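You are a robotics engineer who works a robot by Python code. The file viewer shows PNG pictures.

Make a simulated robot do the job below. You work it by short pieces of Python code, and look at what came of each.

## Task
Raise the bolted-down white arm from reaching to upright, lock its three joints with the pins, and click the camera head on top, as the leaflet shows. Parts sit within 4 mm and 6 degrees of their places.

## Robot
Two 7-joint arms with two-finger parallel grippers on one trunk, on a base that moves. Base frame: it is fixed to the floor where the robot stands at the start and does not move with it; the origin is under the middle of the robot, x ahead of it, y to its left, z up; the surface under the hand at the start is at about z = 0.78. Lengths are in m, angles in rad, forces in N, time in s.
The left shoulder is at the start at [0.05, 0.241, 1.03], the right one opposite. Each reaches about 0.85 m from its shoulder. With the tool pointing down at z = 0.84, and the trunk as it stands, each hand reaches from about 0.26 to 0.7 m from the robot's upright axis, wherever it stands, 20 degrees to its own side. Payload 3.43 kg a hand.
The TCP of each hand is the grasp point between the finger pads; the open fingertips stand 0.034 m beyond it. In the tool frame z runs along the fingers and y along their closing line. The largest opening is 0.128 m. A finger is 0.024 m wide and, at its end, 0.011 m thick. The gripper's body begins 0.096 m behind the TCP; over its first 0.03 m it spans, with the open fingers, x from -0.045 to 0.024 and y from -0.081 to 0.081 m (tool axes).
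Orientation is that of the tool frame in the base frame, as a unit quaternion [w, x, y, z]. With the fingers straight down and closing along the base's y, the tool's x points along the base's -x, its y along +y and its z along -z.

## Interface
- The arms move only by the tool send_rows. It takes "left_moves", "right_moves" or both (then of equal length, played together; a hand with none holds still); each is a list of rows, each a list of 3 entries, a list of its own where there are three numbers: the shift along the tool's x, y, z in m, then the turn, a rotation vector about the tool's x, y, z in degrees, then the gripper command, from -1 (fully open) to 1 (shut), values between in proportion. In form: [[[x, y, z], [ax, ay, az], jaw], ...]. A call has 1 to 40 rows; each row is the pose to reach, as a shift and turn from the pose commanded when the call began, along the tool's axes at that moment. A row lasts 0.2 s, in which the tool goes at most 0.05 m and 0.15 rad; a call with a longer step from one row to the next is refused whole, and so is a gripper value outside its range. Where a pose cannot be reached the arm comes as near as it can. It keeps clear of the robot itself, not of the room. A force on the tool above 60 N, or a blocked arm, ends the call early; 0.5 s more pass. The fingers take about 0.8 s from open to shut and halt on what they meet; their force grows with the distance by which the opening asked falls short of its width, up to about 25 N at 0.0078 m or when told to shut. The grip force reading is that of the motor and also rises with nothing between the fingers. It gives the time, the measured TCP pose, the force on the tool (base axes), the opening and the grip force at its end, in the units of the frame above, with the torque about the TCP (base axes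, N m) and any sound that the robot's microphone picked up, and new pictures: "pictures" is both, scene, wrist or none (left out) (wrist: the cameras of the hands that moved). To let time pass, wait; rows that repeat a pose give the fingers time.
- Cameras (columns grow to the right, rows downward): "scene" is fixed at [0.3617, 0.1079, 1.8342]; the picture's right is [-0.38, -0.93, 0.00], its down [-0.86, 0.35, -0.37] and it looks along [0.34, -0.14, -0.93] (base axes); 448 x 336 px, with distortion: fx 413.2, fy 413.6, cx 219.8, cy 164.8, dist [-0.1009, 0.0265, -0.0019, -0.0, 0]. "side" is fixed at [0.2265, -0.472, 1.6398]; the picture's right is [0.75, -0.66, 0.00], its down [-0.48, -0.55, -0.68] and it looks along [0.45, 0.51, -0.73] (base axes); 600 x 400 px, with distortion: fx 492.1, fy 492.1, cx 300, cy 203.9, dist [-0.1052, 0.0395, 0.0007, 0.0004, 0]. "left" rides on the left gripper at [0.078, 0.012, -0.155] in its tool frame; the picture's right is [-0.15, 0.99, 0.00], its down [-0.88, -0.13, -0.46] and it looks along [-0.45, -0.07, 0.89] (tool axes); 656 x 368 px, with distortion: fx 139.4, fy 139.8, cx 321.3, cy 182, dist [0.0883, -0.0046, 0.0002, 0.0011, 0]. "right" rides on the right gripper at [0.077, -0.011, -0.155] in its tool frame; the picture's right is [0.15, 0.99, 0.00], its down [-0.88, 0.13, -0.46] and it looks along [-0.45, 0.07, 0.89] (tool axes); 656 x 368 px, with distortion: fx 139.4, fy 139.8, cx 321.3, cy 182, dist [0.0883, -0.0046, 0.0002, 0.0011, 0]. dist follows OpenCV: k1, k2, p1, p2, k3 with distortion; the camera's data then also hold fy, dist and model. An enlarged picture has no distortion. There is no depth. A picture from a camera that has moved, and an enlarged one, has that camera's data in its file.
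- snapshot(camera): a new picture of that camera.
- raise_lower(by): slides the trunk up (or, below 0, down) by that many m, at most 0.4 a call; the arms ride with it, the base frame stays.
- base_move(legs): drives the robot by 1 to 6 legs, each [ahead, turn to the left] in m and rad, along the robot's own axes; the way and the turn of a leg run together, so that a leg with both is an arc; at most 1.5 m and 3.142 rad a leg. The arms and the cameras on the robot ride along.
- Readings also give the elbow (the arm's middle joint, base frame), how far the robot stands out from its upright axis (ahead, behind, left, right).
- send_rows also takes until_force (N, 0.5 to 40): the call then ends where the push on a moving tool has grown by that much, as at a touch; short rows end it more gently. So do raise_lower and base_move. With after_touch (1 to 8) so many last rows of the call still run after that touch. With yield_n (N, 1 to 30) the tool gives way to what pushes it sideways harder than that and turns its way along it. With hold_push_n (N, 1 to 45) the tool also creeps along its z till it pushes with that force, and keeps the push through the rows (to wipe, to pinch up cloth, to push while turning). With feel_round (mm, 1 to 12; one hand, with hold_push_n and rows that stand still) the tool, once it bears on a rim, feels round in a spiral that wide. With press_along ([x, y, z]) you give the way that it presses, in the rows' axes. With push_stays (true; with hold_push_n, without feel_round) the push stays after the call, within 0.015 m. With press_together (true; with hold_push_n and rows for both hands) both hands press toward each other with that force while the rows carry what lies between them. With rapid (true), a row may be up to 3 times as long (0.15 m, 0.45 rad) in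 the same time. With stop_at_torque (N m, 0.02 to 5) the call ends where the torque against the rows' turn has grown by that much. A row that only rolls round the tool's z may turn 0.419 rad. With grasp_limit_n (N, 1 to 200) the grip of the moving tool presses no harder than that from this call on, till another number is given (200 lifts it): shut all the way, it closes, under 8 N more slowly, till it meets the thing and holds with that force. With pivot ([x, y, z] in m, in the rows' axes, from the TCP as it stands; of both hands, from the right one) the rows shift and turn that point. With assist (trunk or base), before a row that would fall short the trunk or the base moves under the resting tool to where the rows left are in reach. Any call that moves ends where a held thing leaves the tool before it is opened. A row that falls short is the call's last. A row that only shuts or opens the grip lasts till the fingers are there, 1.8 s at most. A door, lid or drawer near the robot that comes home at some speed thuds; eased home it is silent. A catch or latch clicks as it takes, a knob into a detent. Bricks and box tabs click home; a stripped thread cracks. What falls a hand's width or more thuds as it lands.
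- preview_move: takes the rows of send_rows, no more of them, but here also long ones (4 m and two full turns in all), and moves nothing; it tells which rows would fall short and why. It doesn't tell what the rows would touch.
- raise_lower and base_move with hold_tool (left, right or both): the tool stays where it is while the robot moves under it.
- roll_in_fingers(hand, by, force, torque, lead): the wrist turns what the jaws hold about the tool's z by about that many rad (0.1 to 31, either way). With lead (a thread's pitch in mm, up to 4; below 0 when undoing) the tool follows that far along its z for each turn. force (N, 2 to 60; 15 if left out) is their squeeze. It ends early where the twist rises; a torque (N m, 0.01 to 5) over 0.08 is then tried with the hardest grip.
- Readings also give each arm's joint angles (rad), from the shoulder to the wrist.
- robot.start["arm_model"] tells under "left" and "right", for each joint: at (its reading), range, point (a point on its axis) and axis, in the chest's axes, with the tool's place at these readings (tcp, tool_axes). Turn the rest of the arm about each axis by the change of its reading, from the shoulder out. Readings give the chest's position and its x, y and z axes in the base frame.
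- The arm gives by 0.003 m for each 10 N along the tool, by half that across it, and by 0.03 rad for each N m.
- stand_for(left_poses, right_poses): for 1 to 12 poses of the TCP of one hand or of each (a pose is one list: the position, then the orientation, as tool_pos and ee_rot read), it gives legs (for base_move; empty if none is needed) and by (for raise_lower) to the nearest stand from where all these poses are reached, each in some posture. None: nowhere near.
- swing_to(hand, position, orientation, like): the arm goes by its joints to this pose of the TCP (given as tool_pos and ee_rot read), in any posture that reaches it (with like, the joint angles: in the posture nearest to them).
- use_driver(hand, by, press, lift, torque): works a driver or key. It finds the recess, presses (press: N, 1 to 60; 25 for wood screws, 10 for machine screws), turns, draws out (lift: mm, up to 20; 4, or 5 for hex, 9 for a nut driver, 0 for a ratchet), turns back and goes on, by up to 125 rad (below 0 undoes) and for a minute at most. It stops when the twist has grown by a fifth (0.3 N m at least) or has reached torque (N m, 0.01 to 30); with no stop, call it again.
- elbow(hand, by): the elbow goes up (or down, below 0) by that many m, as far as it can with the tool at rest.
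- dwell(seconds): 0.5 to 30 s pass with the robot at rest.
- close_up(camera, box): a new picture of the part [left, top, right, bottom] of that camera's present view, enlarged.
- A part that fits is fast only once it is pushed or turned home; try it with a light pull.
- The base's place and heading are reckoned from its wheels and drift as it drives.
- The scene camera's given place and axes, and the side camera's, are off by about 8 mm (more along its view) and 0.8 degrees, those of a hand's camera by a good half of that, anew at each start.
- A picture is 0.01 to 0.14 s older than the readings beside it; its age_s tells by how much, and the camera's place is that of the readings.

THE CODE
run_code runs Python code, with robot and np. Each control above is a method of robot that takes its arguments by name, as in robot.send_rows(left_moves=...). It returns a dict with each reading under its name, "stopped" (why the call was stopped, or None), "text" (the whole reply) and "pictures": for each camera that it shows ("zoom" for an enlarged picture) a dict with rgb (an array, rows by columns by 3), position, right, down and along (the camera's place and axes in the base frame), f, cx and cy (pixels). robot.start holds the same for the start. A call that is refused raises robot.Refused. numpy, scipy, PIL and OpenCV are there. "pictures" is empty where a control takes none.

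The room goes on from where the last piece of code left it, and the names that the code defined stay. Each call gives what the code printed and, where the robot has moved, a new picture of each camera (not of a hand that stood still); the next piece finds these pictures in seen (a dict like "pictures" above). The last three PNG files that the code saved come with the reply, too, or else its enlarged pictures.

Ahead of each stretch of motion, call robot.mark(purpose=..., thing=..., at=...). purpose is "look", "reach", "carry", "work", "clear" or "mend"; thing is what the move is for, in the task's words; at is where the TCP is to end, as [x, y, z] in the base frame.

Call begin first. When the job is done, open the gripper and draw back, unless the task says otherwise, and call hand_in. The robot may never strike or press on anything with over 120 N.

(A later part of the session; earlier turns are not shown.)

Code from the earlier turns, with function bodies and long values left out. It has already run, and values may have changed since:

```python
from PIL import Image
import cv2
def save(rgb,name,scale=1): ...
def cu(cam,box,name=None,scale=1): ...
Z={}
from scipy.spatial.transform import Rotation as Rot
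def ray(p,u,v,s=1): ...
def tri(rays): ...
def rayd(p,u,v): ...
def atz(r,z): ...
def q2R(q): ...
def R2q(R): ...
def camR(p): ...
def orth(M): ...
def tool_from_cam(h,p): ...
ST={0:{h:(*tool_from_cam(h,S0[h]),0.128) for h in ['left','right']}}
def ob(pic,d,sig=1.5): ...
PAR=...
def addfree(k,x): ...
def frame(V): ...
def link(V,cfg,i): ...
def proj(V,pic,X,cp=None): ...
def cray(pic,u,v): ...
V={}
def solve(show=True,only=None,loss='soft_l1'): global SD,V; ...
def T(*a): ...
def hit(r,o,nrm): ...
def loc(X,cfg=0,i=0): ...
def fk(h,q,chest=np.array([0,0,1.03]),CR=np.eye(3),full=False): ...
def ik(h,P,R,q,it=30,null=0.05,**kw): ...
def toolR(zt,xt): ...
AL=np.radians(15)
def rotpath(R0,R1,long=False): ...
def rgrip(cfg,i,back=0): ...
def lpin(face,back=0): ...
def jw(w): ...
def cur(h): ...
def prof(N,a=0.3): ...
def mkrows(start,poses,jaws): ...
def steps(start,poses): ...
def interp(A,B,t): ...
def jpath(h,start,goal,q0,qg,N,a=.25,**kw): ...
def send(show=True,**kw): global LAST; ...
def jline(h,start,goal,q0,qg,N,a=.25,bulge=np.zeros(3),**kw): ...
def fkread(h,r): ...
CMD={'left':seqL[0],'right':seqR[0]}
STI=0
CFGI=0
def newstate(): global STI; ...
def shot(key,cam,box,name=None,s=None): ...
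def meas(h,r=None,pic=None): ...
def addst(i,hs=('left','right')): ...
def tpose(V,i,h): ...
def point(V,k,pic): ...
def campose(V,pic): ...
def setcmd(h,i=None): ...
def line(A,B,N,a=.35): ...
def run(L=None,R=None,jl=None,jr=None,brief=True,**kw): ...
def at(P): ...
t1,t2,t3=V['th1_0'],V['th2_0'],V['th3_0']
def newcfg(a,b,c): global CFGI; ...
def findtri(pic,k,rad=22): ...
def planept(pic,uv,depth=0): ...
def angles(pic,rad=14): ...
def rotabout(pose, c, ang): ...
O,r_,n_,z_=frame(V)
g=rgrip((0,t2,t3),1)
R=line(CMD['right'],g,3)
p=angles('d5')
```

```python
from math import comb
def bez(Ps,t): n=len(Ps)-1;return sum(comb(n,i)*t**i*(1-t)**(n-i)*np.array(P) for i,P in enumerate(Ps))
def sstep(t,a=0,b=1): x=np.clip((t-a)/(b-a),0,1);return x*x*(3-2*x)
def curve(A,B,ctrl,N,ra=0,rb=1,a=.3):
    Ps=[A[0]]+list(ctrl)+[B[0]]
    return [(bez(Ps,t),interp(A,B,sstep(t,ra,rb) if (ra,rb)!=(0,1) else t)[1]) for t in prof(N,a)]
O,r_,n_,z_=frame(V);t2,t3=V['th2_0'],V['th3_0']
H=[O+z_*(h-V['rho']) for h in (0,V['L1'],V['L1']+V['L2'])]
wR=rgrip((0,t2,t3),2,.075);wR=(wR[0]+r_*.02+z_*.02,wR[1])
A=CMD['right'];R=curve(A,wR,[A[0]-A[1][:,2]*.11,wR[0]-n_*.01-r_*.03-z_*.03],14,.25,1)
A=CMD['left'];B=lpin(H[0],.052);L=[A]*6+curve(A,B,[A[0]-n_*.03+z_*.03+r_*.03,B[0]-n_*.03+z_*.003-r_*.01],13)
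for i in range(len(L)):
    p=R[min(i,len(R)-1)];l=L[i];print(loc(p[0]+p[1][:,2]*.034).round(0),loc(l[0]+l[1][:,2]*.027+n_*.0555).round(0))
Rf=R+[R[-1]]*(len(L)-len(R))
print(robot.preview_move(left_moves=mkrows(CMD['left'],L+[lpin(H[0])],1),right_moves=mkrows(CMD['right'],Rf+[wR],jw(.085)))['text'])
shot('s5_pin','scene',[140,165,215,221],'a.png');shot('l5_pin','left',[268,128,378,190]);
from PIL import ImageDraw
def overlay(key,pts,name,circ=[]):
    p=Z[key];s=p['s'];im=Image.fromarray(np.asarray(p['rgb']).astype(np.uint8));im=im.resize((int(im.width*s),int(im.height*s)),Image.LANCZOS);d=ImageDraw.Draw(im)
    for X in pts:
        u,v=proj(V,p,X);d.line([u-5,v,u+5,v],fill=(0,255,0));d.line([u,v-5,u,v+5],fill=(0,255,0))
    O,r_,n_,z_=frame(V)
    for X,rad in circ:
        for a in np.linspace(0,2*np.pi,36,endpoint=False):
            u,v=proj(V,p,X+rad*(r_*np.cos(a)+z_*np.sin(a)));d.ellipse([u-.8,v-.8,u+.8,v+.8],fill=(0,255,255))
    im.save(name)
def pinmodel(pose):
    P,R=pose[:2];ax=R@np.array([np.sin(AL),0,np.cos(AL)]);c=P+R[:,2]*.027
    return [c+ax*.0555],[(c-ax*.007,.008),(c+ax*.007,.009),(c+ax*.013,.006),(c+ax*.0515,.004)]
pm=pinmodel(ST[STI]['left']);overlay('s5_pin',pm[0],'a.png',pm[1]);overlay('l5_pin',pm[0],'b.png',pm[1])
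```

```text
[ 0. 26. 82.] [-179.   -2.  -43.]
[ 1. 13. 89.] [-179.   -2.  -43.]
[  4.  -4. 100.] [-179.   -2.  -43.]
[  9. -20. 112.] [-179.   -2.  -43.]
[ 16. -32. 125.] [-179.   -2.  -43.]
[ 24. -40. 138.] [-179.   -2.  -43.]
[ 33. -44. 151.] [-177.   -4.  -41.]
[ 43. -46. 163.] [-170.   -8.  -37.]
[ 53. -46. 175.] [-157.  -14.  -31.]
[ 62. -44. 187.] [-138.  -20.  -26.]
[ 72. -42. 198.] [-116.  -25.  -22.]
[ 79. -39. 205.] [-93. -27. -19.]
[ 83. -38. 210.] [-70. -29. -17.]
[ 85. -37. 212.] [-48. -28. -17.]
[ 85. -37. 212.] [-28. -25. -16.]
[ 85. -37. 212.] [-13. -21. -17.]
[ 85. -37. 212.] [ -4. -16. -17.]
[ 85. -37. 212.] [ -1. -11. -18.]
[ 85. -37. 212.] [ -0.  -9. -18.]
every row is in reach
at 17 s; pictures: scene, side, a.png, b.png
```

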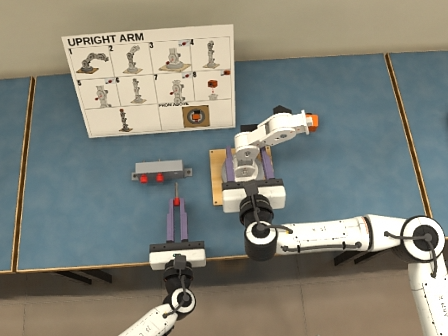

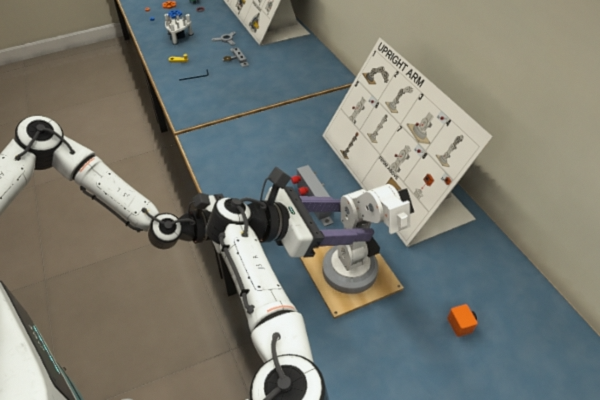

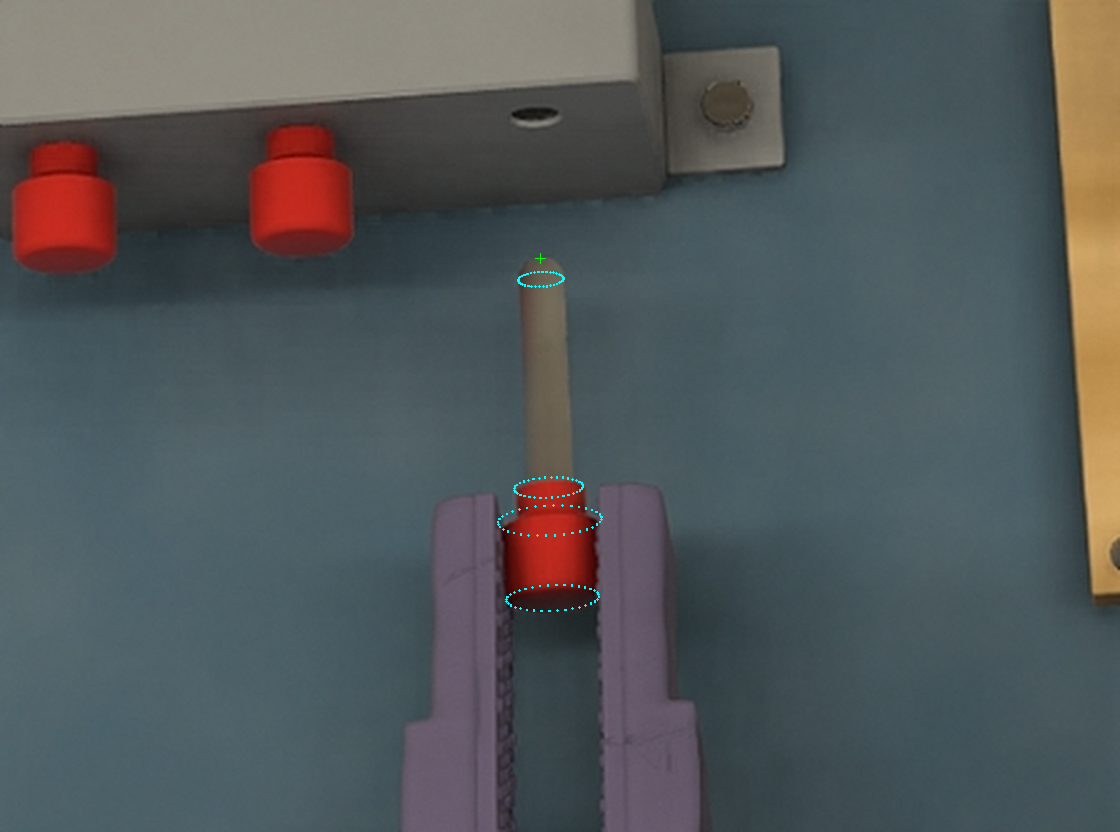

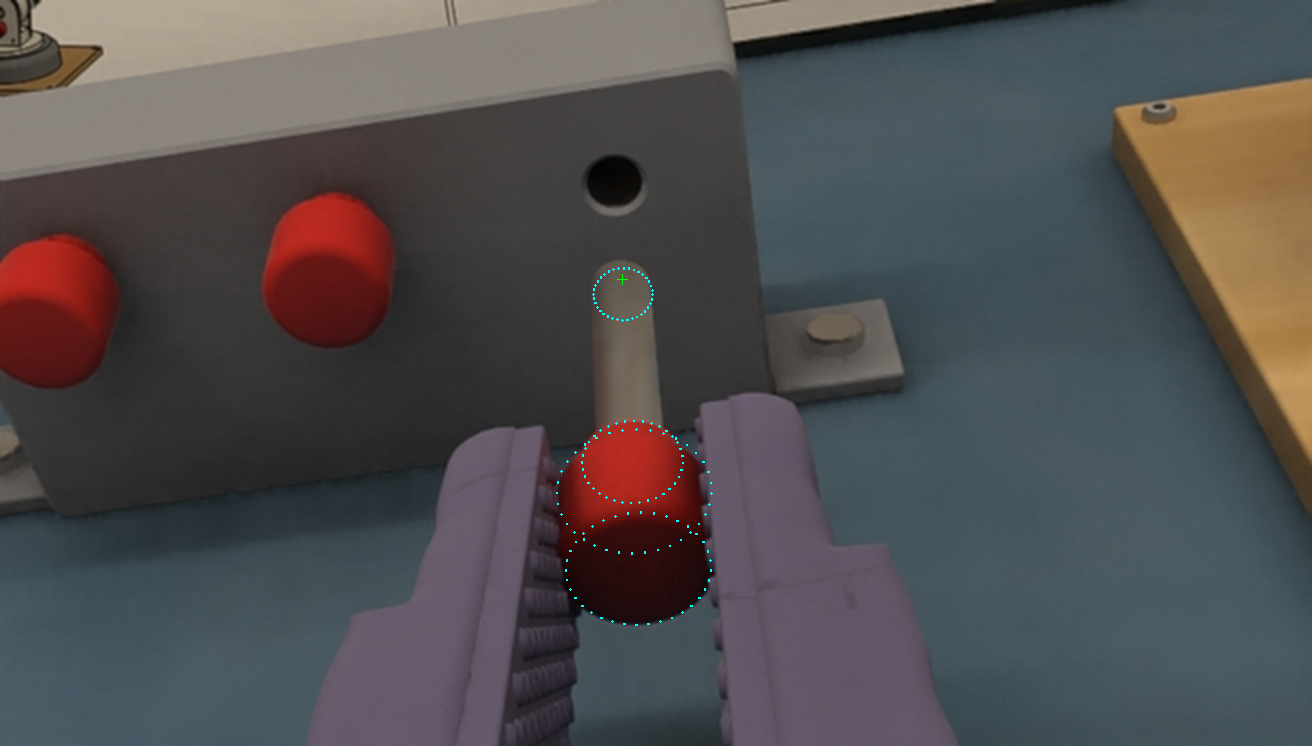

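```python
robot.mark(purpose='carry',thing='first pin, to the lowest joint',at=at(lpin(H[0])[0]))
r=run(L,R,None,[jw(.075),jw(.085)])
newstate();addst(STI)
shot('l6','left',[268,105,378,190]);shot('s6','scene',[205,150,280,206]);shot('d6','side',[295,235,395,302])
pm=pinmodel(ST[STI]['left'])
for k,nm in(('l6','a.png'),('s6','b.png'),('d6','c.png')): overlay(k,pm[0]+[H[0]],nm,pm[1])
```

```text
t: 20.7 | stopped: None
  left err(r,n,z) [ 0.5  1.  -1.1] rot [0.12 0.36 0.14] F [-0.1 -0.2 -0.4] T [-0.01 -0.01 -0.01] w 0.0165 grip 24.5 q [ 1.65  0.2  -2.02  1.83  0.1  -1.25 -1.19] elb [0.36 0.28 1.04]
  right err(r,n,z) [ 0.4 -0.6 -0.1] rot [-0.01 -0.03 -0.21] F [ 0.2  0.1 -0.2] T [-0.02  0.01  0.02] w 0.0855 grip 0.0 q [ 1.7   0.72 -1.25  2.08  0.65 -1.52 -1.13] elb [ 0.29 -0.43  1.07]
at 21 s; pictures: scene, right, left, side, a.png, b.png, c.png
```

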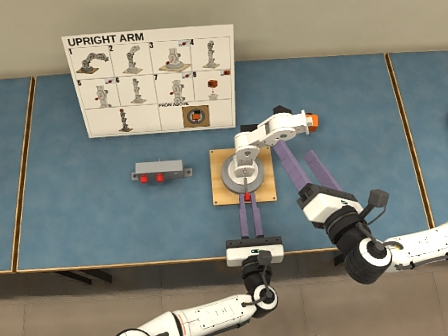

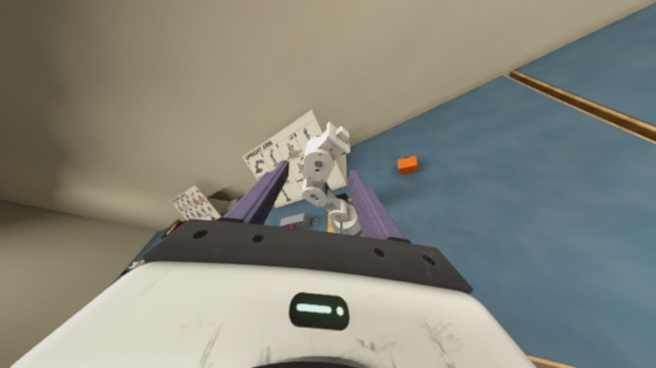

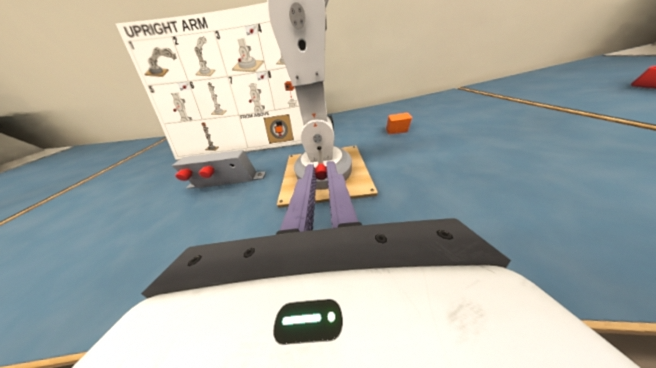

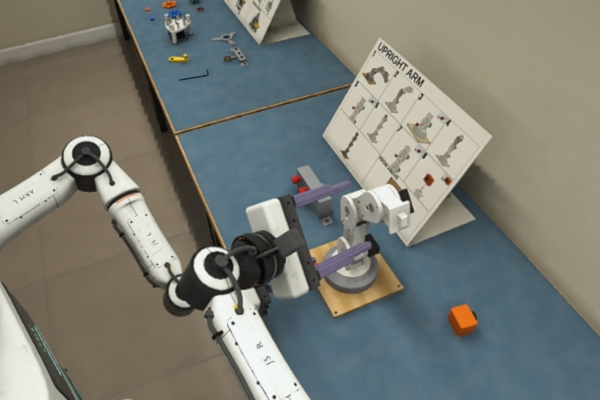

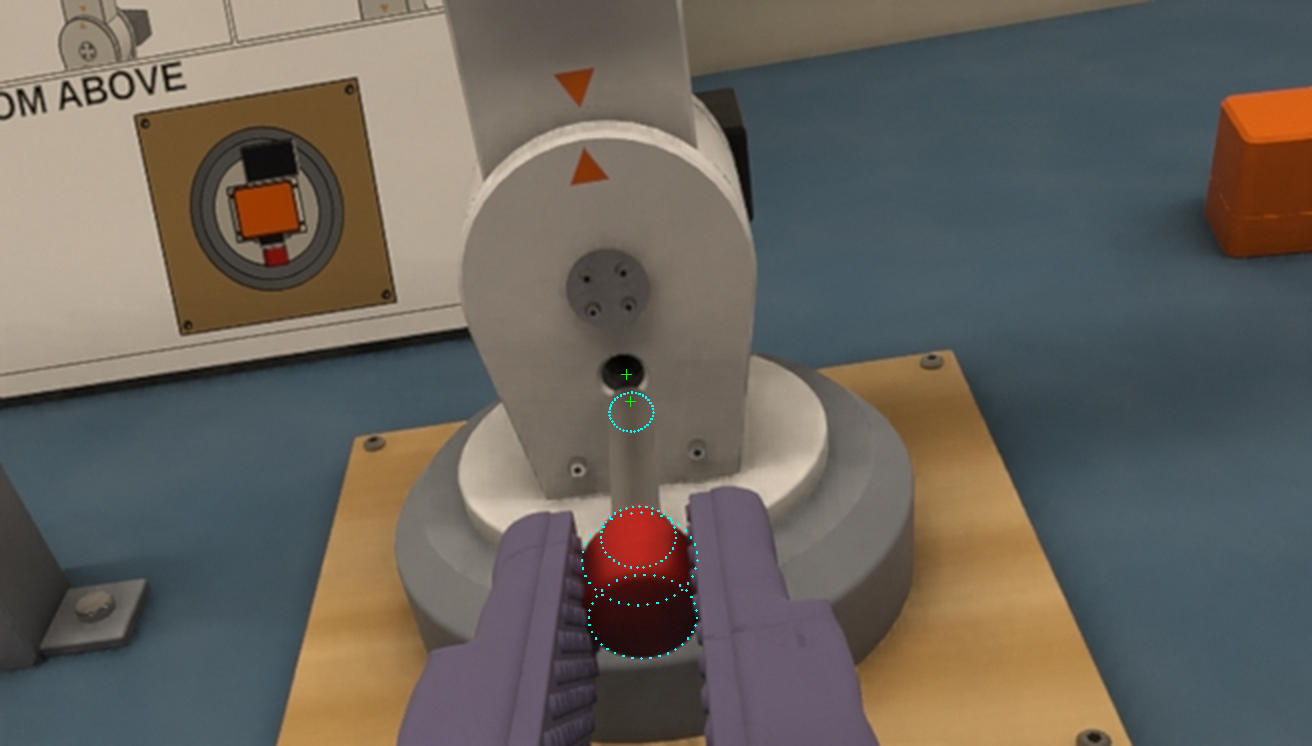

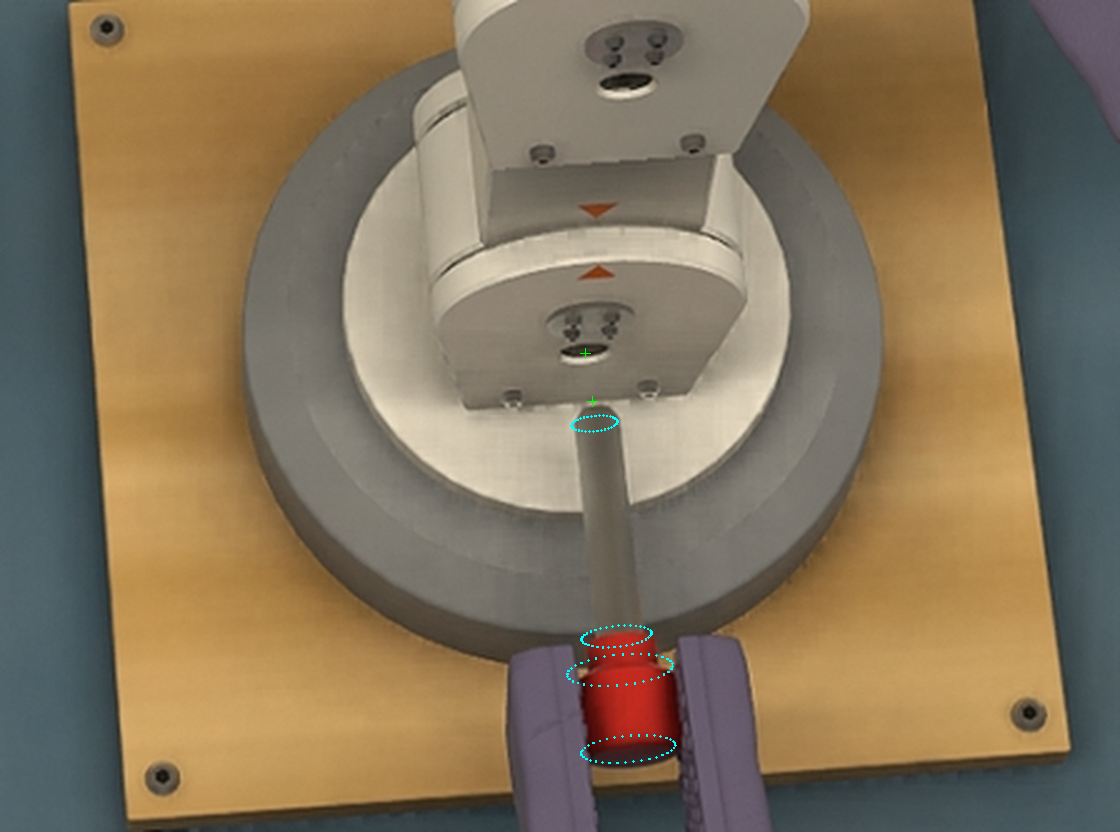

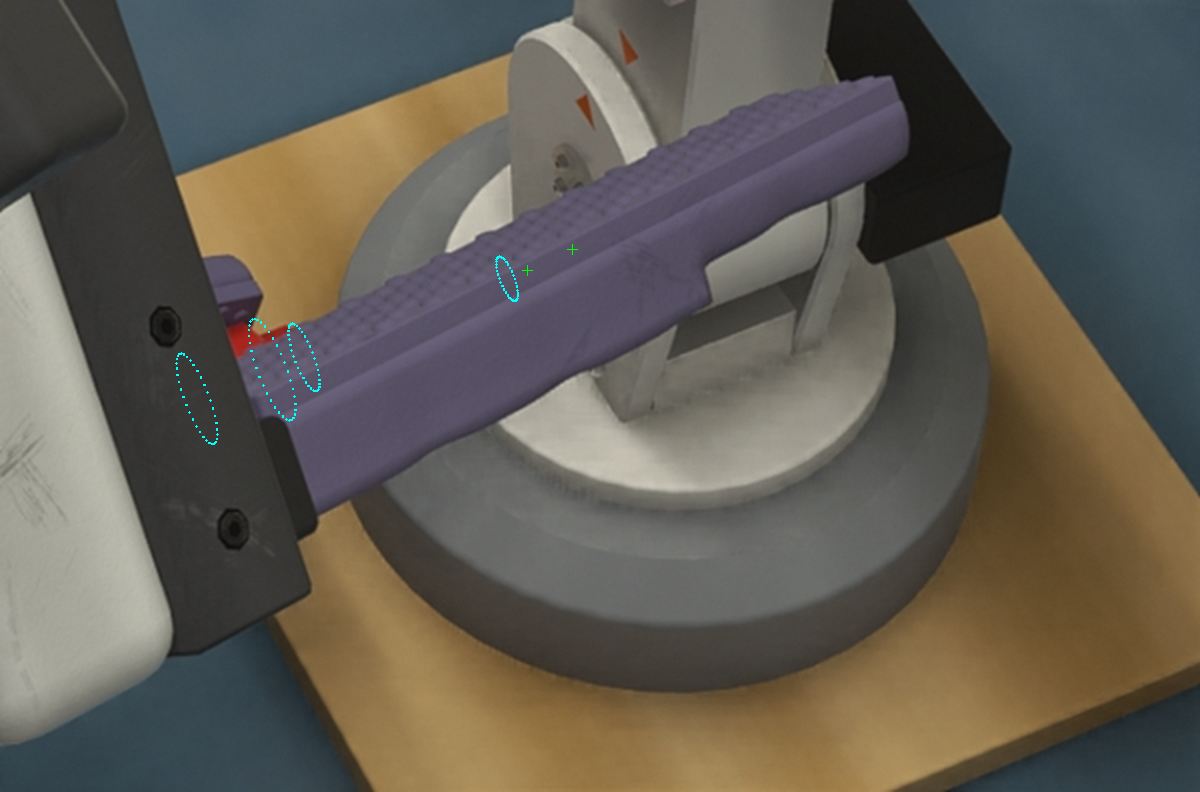

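```python
PT0=np.array([0,0,.027])+np.array([np.sin(AL),0,np.cos(AL)])*.0515
def addpin(k):
    for i in range(3): PAR[f'{k}_{i}']=(PT0[i],.0008)
addpin('pt1');addst(STI-1,('left',))
ob('l5_pin',{('pt1','left'):(621,290),'scr_bl':(1159,110),'rack_bolt':(835,327),'pinB':(327,296)},2.5)
ob('s5_pin',{('pt1','left'):(541,279),('tip','left',1,-1):(495,494),('tip','left',1,1):(600,487),'rack_bolt':(727,101)},2)
ob('l6',{('pt1','left'):(629.5,409),'hole1':(623.5,375),'hub1':(608,289),'cs1l':(577,468),'cs1r':(697,450),'scr_bl':(374,442),'scr_br':(931,360),'scr_fr':(1093,740,3),'tri1':findtri('l6','tri1'),'tri1b':findtri('l6','tri1b'),('tip','left',1,-1):(571,511),('tip','left',1,1):(690,494)})
ob('s6',{('pt1','left'):(597,428),'hole1':(585,353),'hub1':(591,323),'hub2':(634,44),'hole2':(626,85),'cs2l':(542,154),'cs2r':(693,144),'scr_fl':(162,777),'scr_fr':(1029,713),'scr_bl':(107,29),('tip','left',1,-1):(571,645),('tip','left',1,1):(679,637)})
solve(only=('o','psi','th','L',f'Z{STI}left','pt1'))
def pinstate(k,hole):
    p,R,w=tpose(V,STI,'left');c=p+R@np.array([V[f'{k}_{i}'] for i in range(3)]);kn=p+R[:,2]*.027
    print('tip centre - hole',loc(c)-loc(hole),'knob',loc(kn)-loc(hole),'tool-CMD',loc(p)-loc(CMD['left'][0]),np.degrees(rotpath(CMD['left'][1],orth(R))))
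    return c,kn
O,r_,n_,z_=frame(V)
h1=point(V,'hole1',{'cfg':CFGI});c,kn=pinstate('pt1',h1)
```

```text
rms 0.3829411881940635
ox 670.8±0.4; oy -77.5±0.3; oz 867.2±0.4; psi -16.66±0.08°; L1 120.4±0.2; L2 105.2±0.2; th1_0 47.89±0.09°; th2_0 42.23±0.12°; th3_0 29.82±0.40°; th1_1 3.20±0.11°; th1_2 0.13±0.12°; Z6leftp0 -0.5±0.3; Z6left_r0 -0.03±0.05°; Z6leftp1 -0.3±0.3; Z6left_r1 -0.01±0.05°; Z6leftp2 0.1±0.3; Z6left_r2 0.01±0.05°; pt1_0 14.1±0.3; pt1_1 -0.2±0.2; pt1_2 76.2±0.5
tip centre - hole [  0.8313 -13.8263   0.5215] knob [  1.0888 -64.9746  -0.6308] tool-CMD [ 0.9381  0.2718 -1.1352] [0.0489 0.3343 0.106 ]
at 21 s; pictures: none, as the robot has not moved
```

```python
def aligned(c,kn,hole,gain=.6):
    O,r_,n_,z_=frame(V);ax=(c-kn)/np.linalg.norm(c-kn);Q=Rot.from_rotvec(np.cross(ax,n_)*gain).as_matrix()
    d=hole-c;dist=d@n_;d=d-n_*dist;A=CMD['left']
    return (c+Q@(A[0]-c)+d,Q@A[1]),dist
def insert_rows(A1,dist,over=.002,step=.005):
    tot=dist+.0385+over;n=int(np.ceil(tot/step));out=[]
    for i in range(1,n+1):
        P,R=interp(CMD['left'],A1,min(1,i/1.5));out.append((P+n_*tot*i/n,R))
    return out
A1,dist=aligned(c-z_*.0002,kn,h1)
L=insert_rows(A1,dist)
robot.mark(purpose='work',thing='first pin: push it home in the lowest joint',at=at(L[-1][0]))
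r=run(L,None,until_force=14)
newstate()
shot('l7','left',[268,105,378,190],'a.png');shot('s7','scene',[205,150,280,206],'b.png');
```

```text
t: 23.3 | stopped: None
  left err(r,n,z) [ 2.1 -1.  -2.1] rot [0.27 0.16 0.14] F [-1.1 -4.2 -1.1] T [-0.08  0.02 -0.03] w 0.0165 grip 24.4 q [ 1.64  0.14 -2.    1.6   0.15 -1.08 -1.24] elb [0.36 0.27 1.04]
at 23 s; pictures: scene, left, side, a.png, b.png
```

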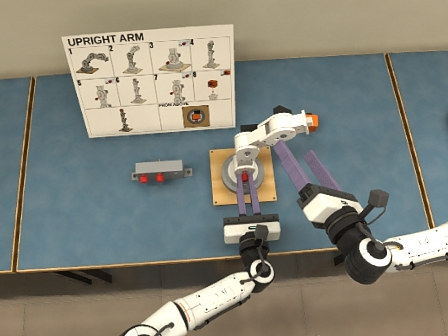

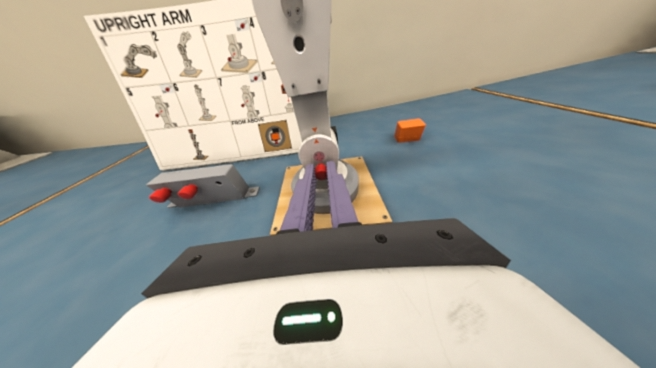

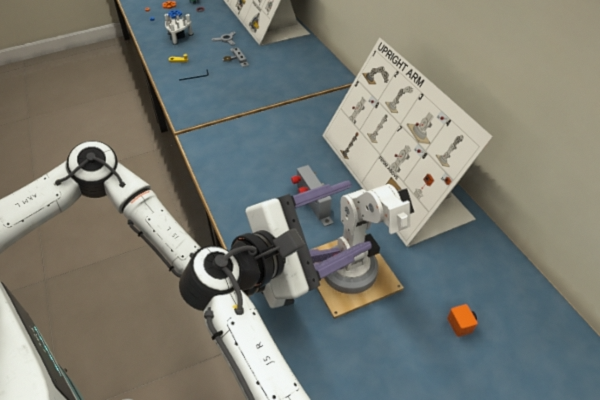

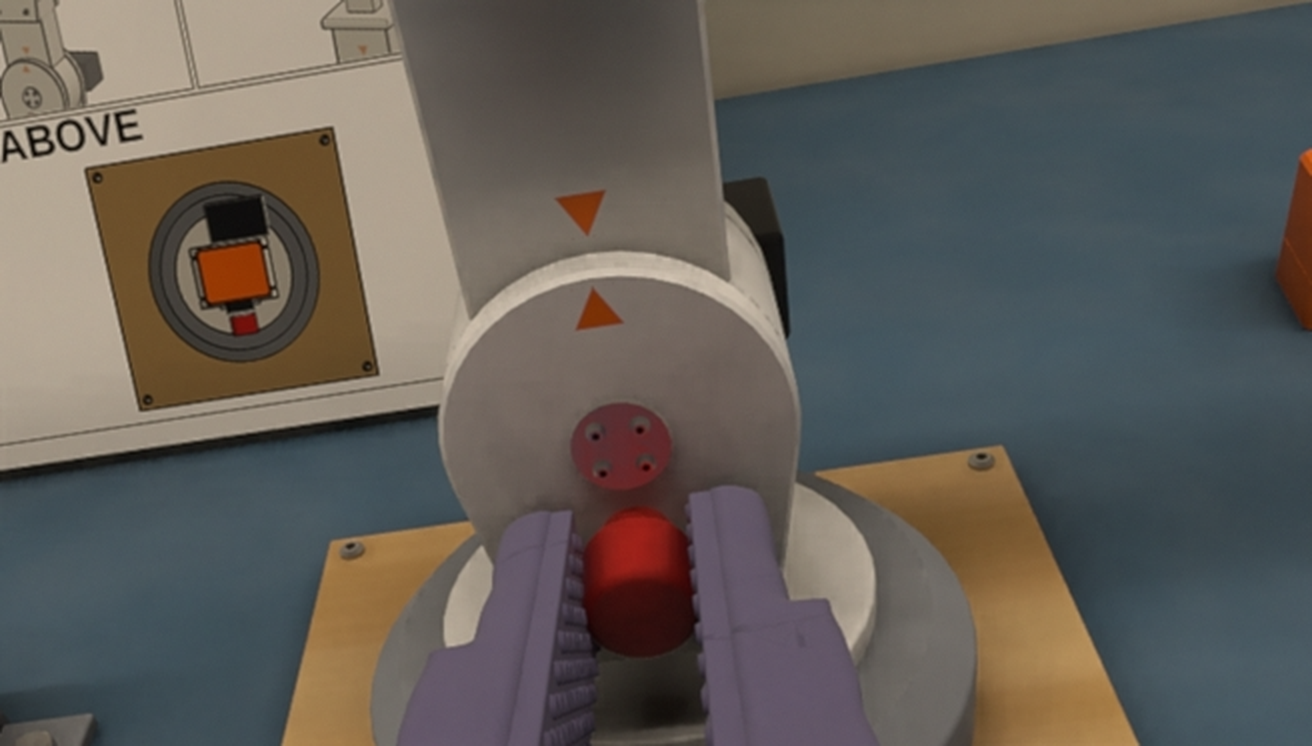

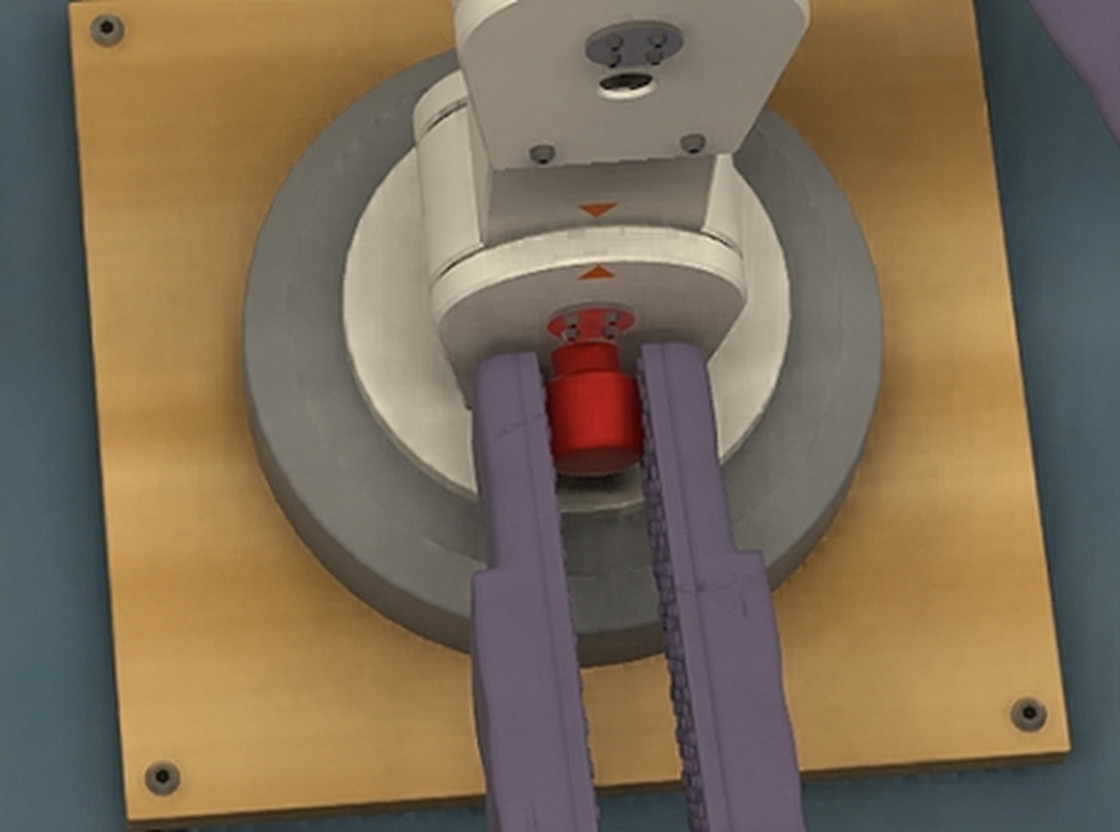

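```python
A=CMD['left'];Lhome=A
L=[(A[0]+n_*d,A[1]) for d in(.002,.004,.005)]
r=run(L,None,until_force=18)
print(r['text'])
newstate();shot('s8','scene',[205,150,280,206],'b.png');
```

```text
t: 24.1 | stopped: None
  left err(r,n,z) [ 2.1 -5.9 -2.1] rot [0.28 0.09 0.13] F [ -2.5 -15.   -0.6] T [-0.08  0.01  0.05] w 0.0165 grip 25.6 q [ 1.64  0.14 -2.    1.6   0.15 -1.08 -1.24] elb [0.36 0.27 1.04]
t: 24.1
left_tool_pos: [0.6342, -0.0678, 0.855]
left_ee_rot: [0.086, 0.788, -0.116, 0.599]
left_force: [-13.7, 6.7, -0.6]
left_torque: [0.03, 0.07, 0.05]
left_width: 0.0165
left_finger_force: 25.6
left_joint angles: [1.635, 0.141, -1.998, 1.599, 0.152, -1.077, -1.237]
left_elbow: [0.3566, 0.2676, 1.0399]
right_tool_pos: [0.5764, -0.149, 1.0899]
right_ee_rot: [-0.227, 0.751, -0.302, 0.541]
right_force: [0.1, -0.6, -0.5]
right_torque: [0.02, -0.02, -0.01]
right_width: 0.0855
right_finger_force: 0.0
right_joint angles: [1.705, 0.717, -1.248, 2.079, 0.651, -1.518, -1.127]
right_elbow: [0.2948, -0.4306, 1.069]
left joints allow a turn about the tool's z of: [2.443, -4.363]
trunk travel left (down, up): [-0.201, 0.2]
robot x, y, heading: [0.0031, -0.0, 0.001]
stands out: [0.674, 0.28, 0.329, 0.496]
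chest position: [-0.0011, 0.0008, 1.0285]
chest axes: [[1.0, 0.0002, 0.0012], [-0.0002, 1.0, -0.0006], [-0.0012, 0.0006, 1.0]]
at 24 s; pictures: scene, side, b.png
```

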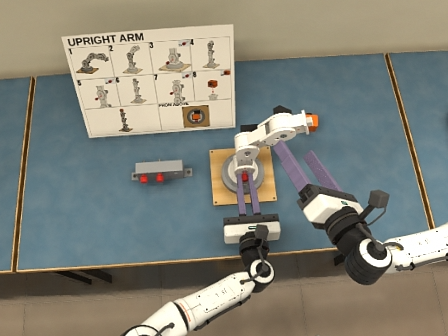

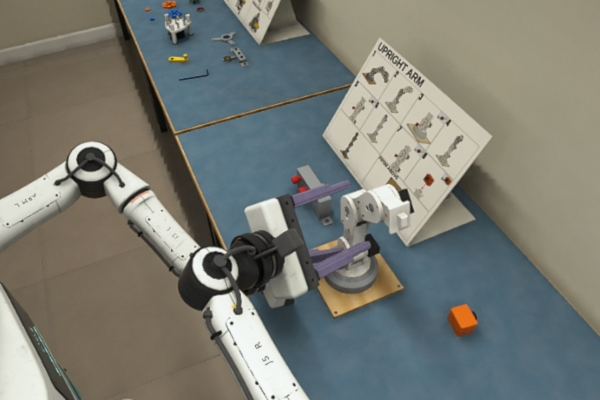

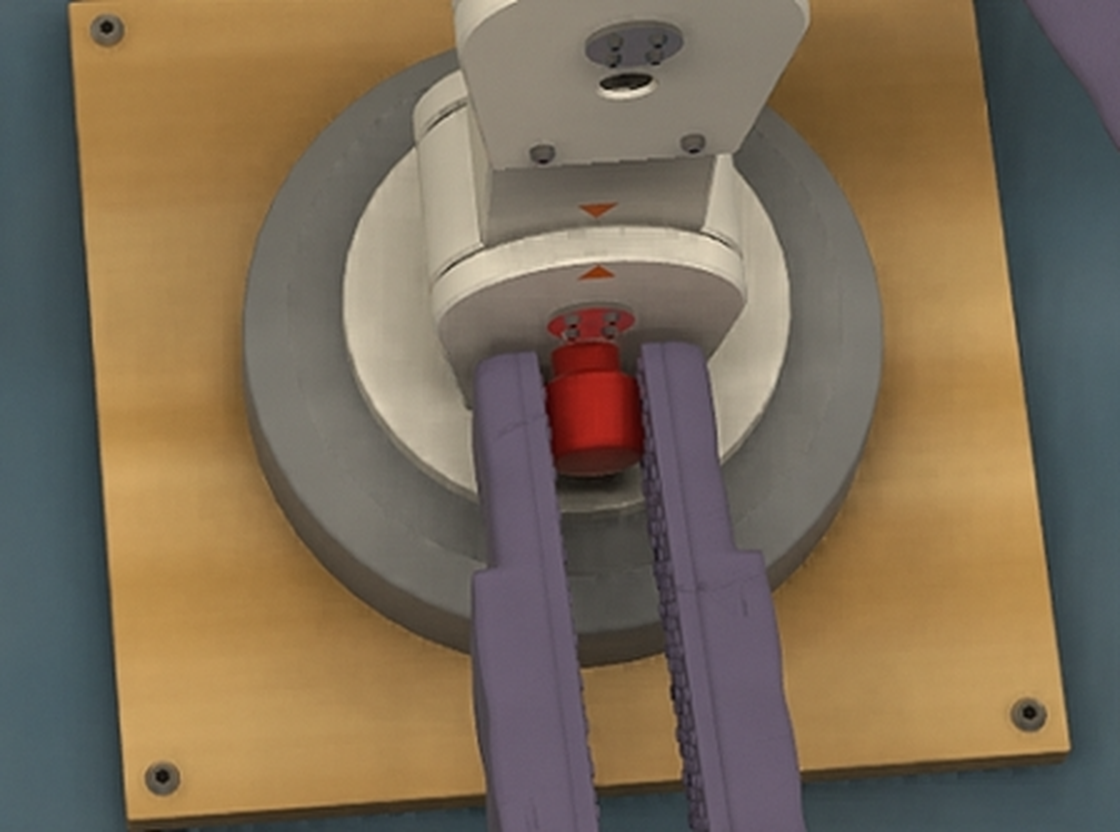

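```python
robot.mark(purpose='work',thing='first pin: check it with a light pull',at=at(Lhome[0]-n_*.004))
L=[(Lhome[0]+n_*d,Lhome[1]) for d in(.001,-.002,-.004)]
r=run(L,None)
newstate();shot('s9','scene',[205,150,280,206],'b.png');
```

```text
t: 25.0 | stopped: None
  left err(r,n,z) [ 1.1  0.4 -0.2] rot [0.19 0.26 0.08] F [ 1.1  1.2 -1.4] T [-0.1   0.04 -0.02] w 0.0165 grip 24.5 q [ 1.64  0.15 -2.    1.61  0.14 -1.09 -1.24] elb [0.36 0.27 1.04]
at 25 s; pictures: scene, side, b.png
```

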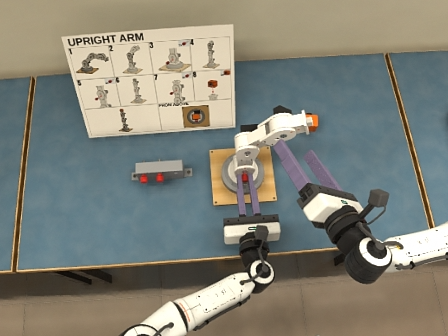

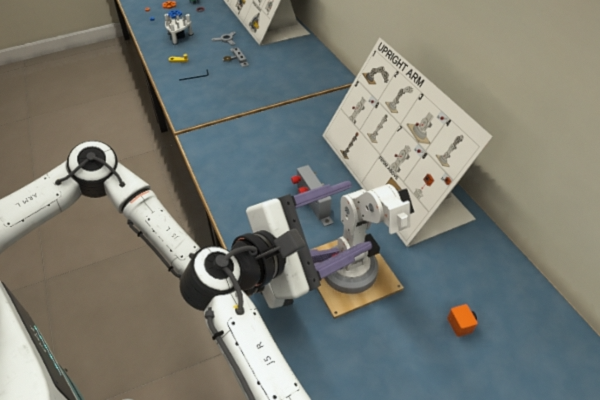

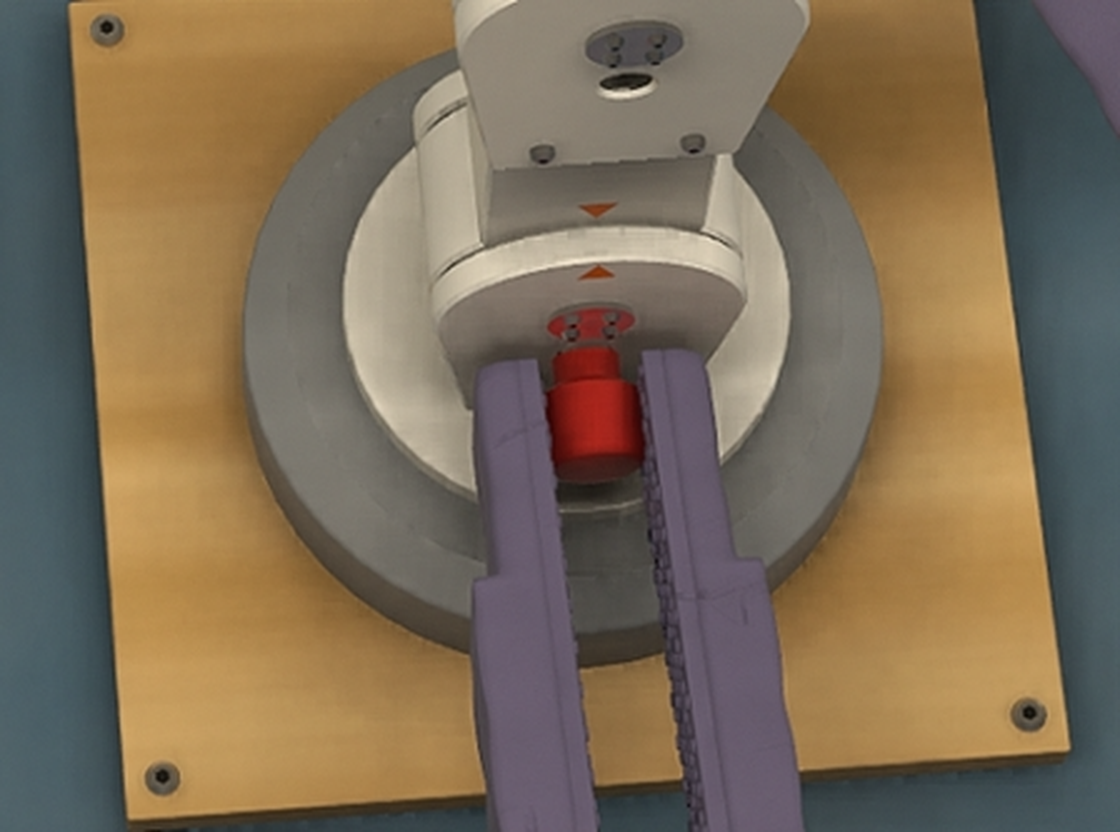

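```python
def homemodel(h): return [(h-n_*.020,.008),(h-n_*.006,.009),(h,.006)]
overlay('s8',[],'a.png',homemodel(h1))
overlay('s1_f',[],'b.png',homemodel(point(V,'pinB',None)+n_*.02))
print(loc(atz(cray('s8',597,461),h1[2])),loc(atz(cray('s9',598,469),h1[2])))
shot('d9','side',[320,235,420,302],'c.png');
```

```text
[  0.1474 -19.8483 -18.0218] [  0.1776 -21.3124 -18.0218]
at 25 s; pictures: a.png, b.png, c.png
```

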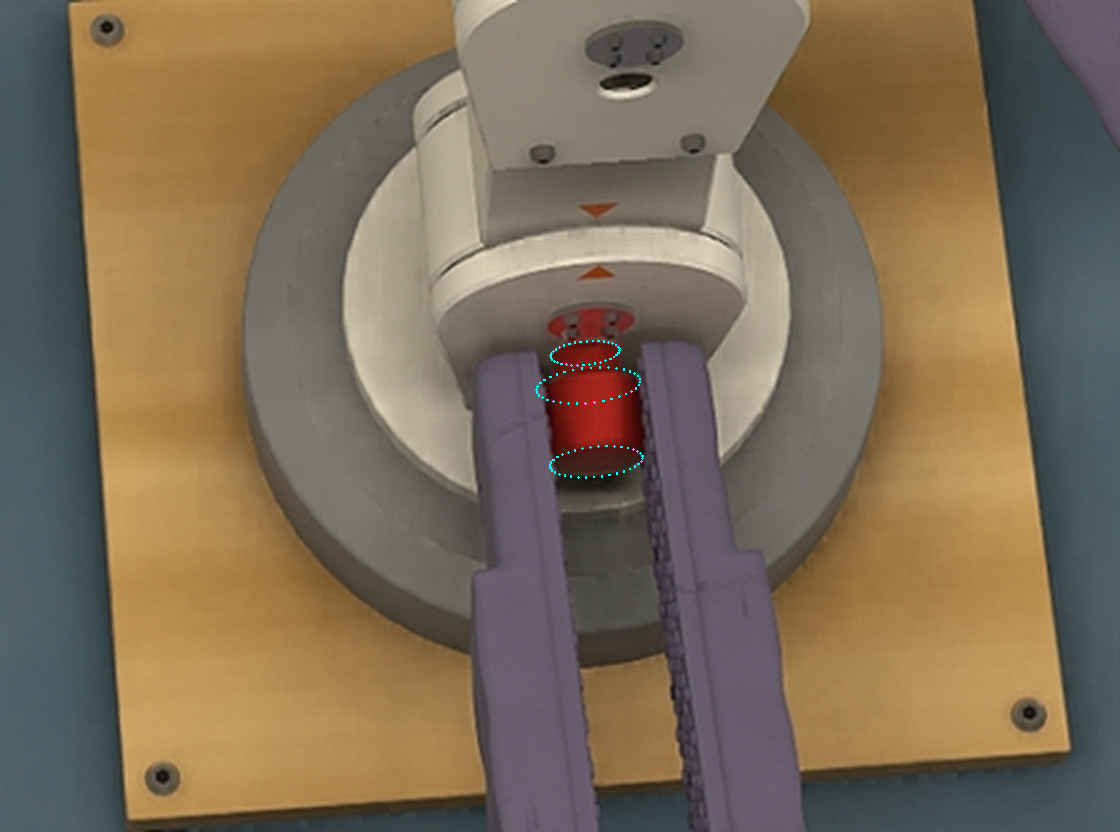

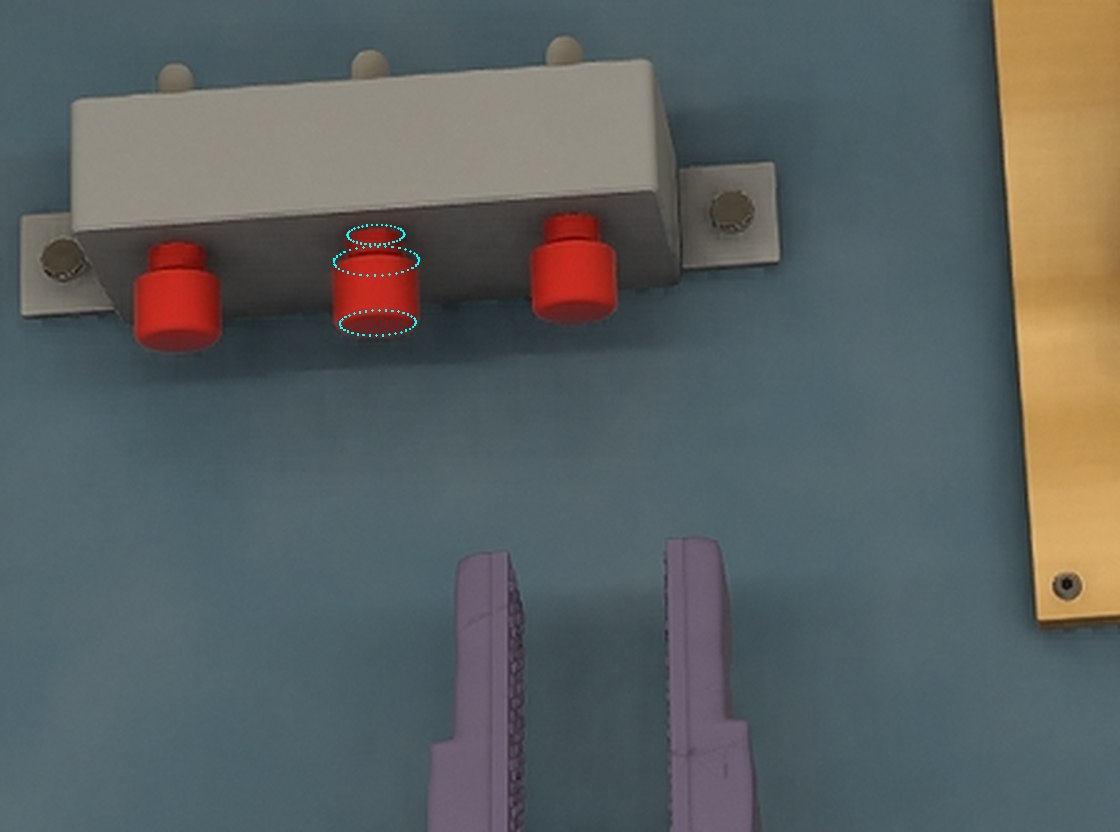

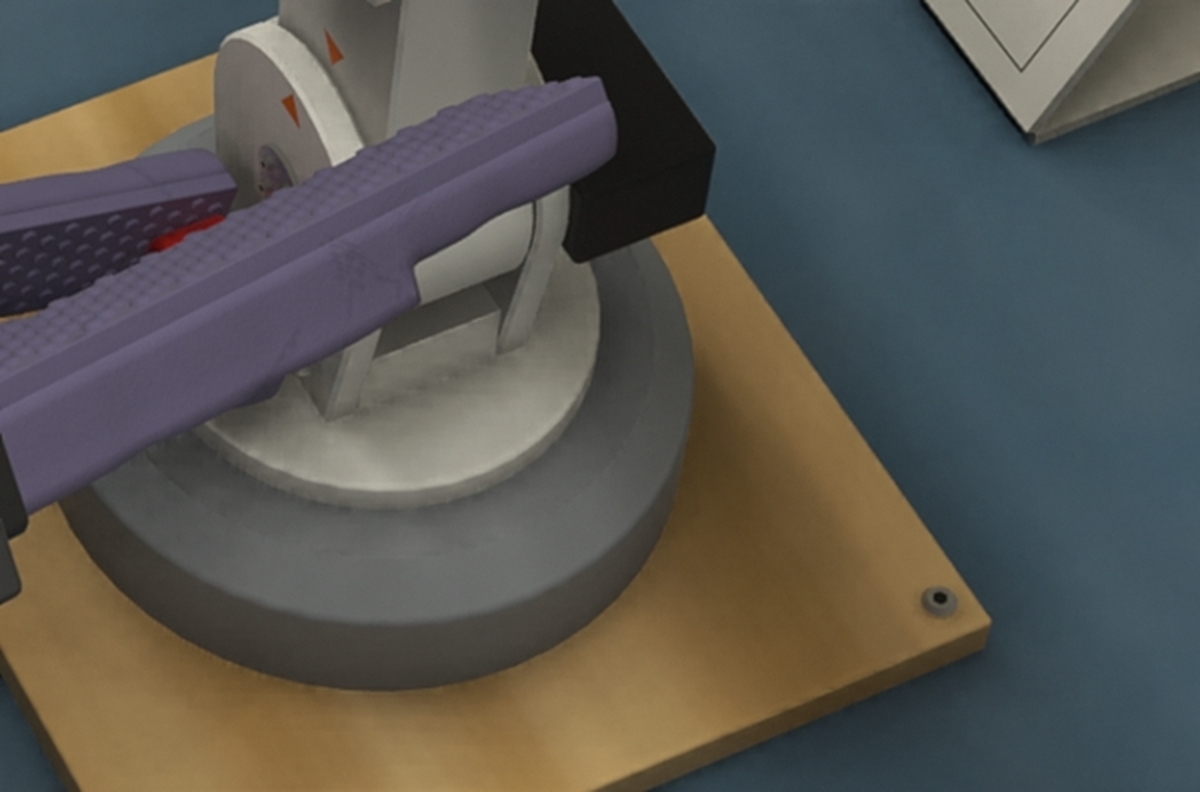

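```python
robot.mark(purpose='work',thing='first pin: press it home',at=at(Lhome[0]))
L=[(Lhome[0]+n_*d,Lhome[1]) for d in(0,.004,.008,.010)]
r=run(L,None)
```

```text
t: 26.1 | stopped: None
  left err(r,n,z) [ 0.8 -9.8 -1. ] rot [0.28 0.09 0.13] F [ -3.7 -25.1   2.3] T [-0.07  0.03  0.06] w 0.0165 grip 24.5 q [ 1.63  0.14 -2.    1.59  0.15 -1.07 -1.24] elb [0.36 0.27 1.04]
at 26 s; pictures: scene, left, side
```

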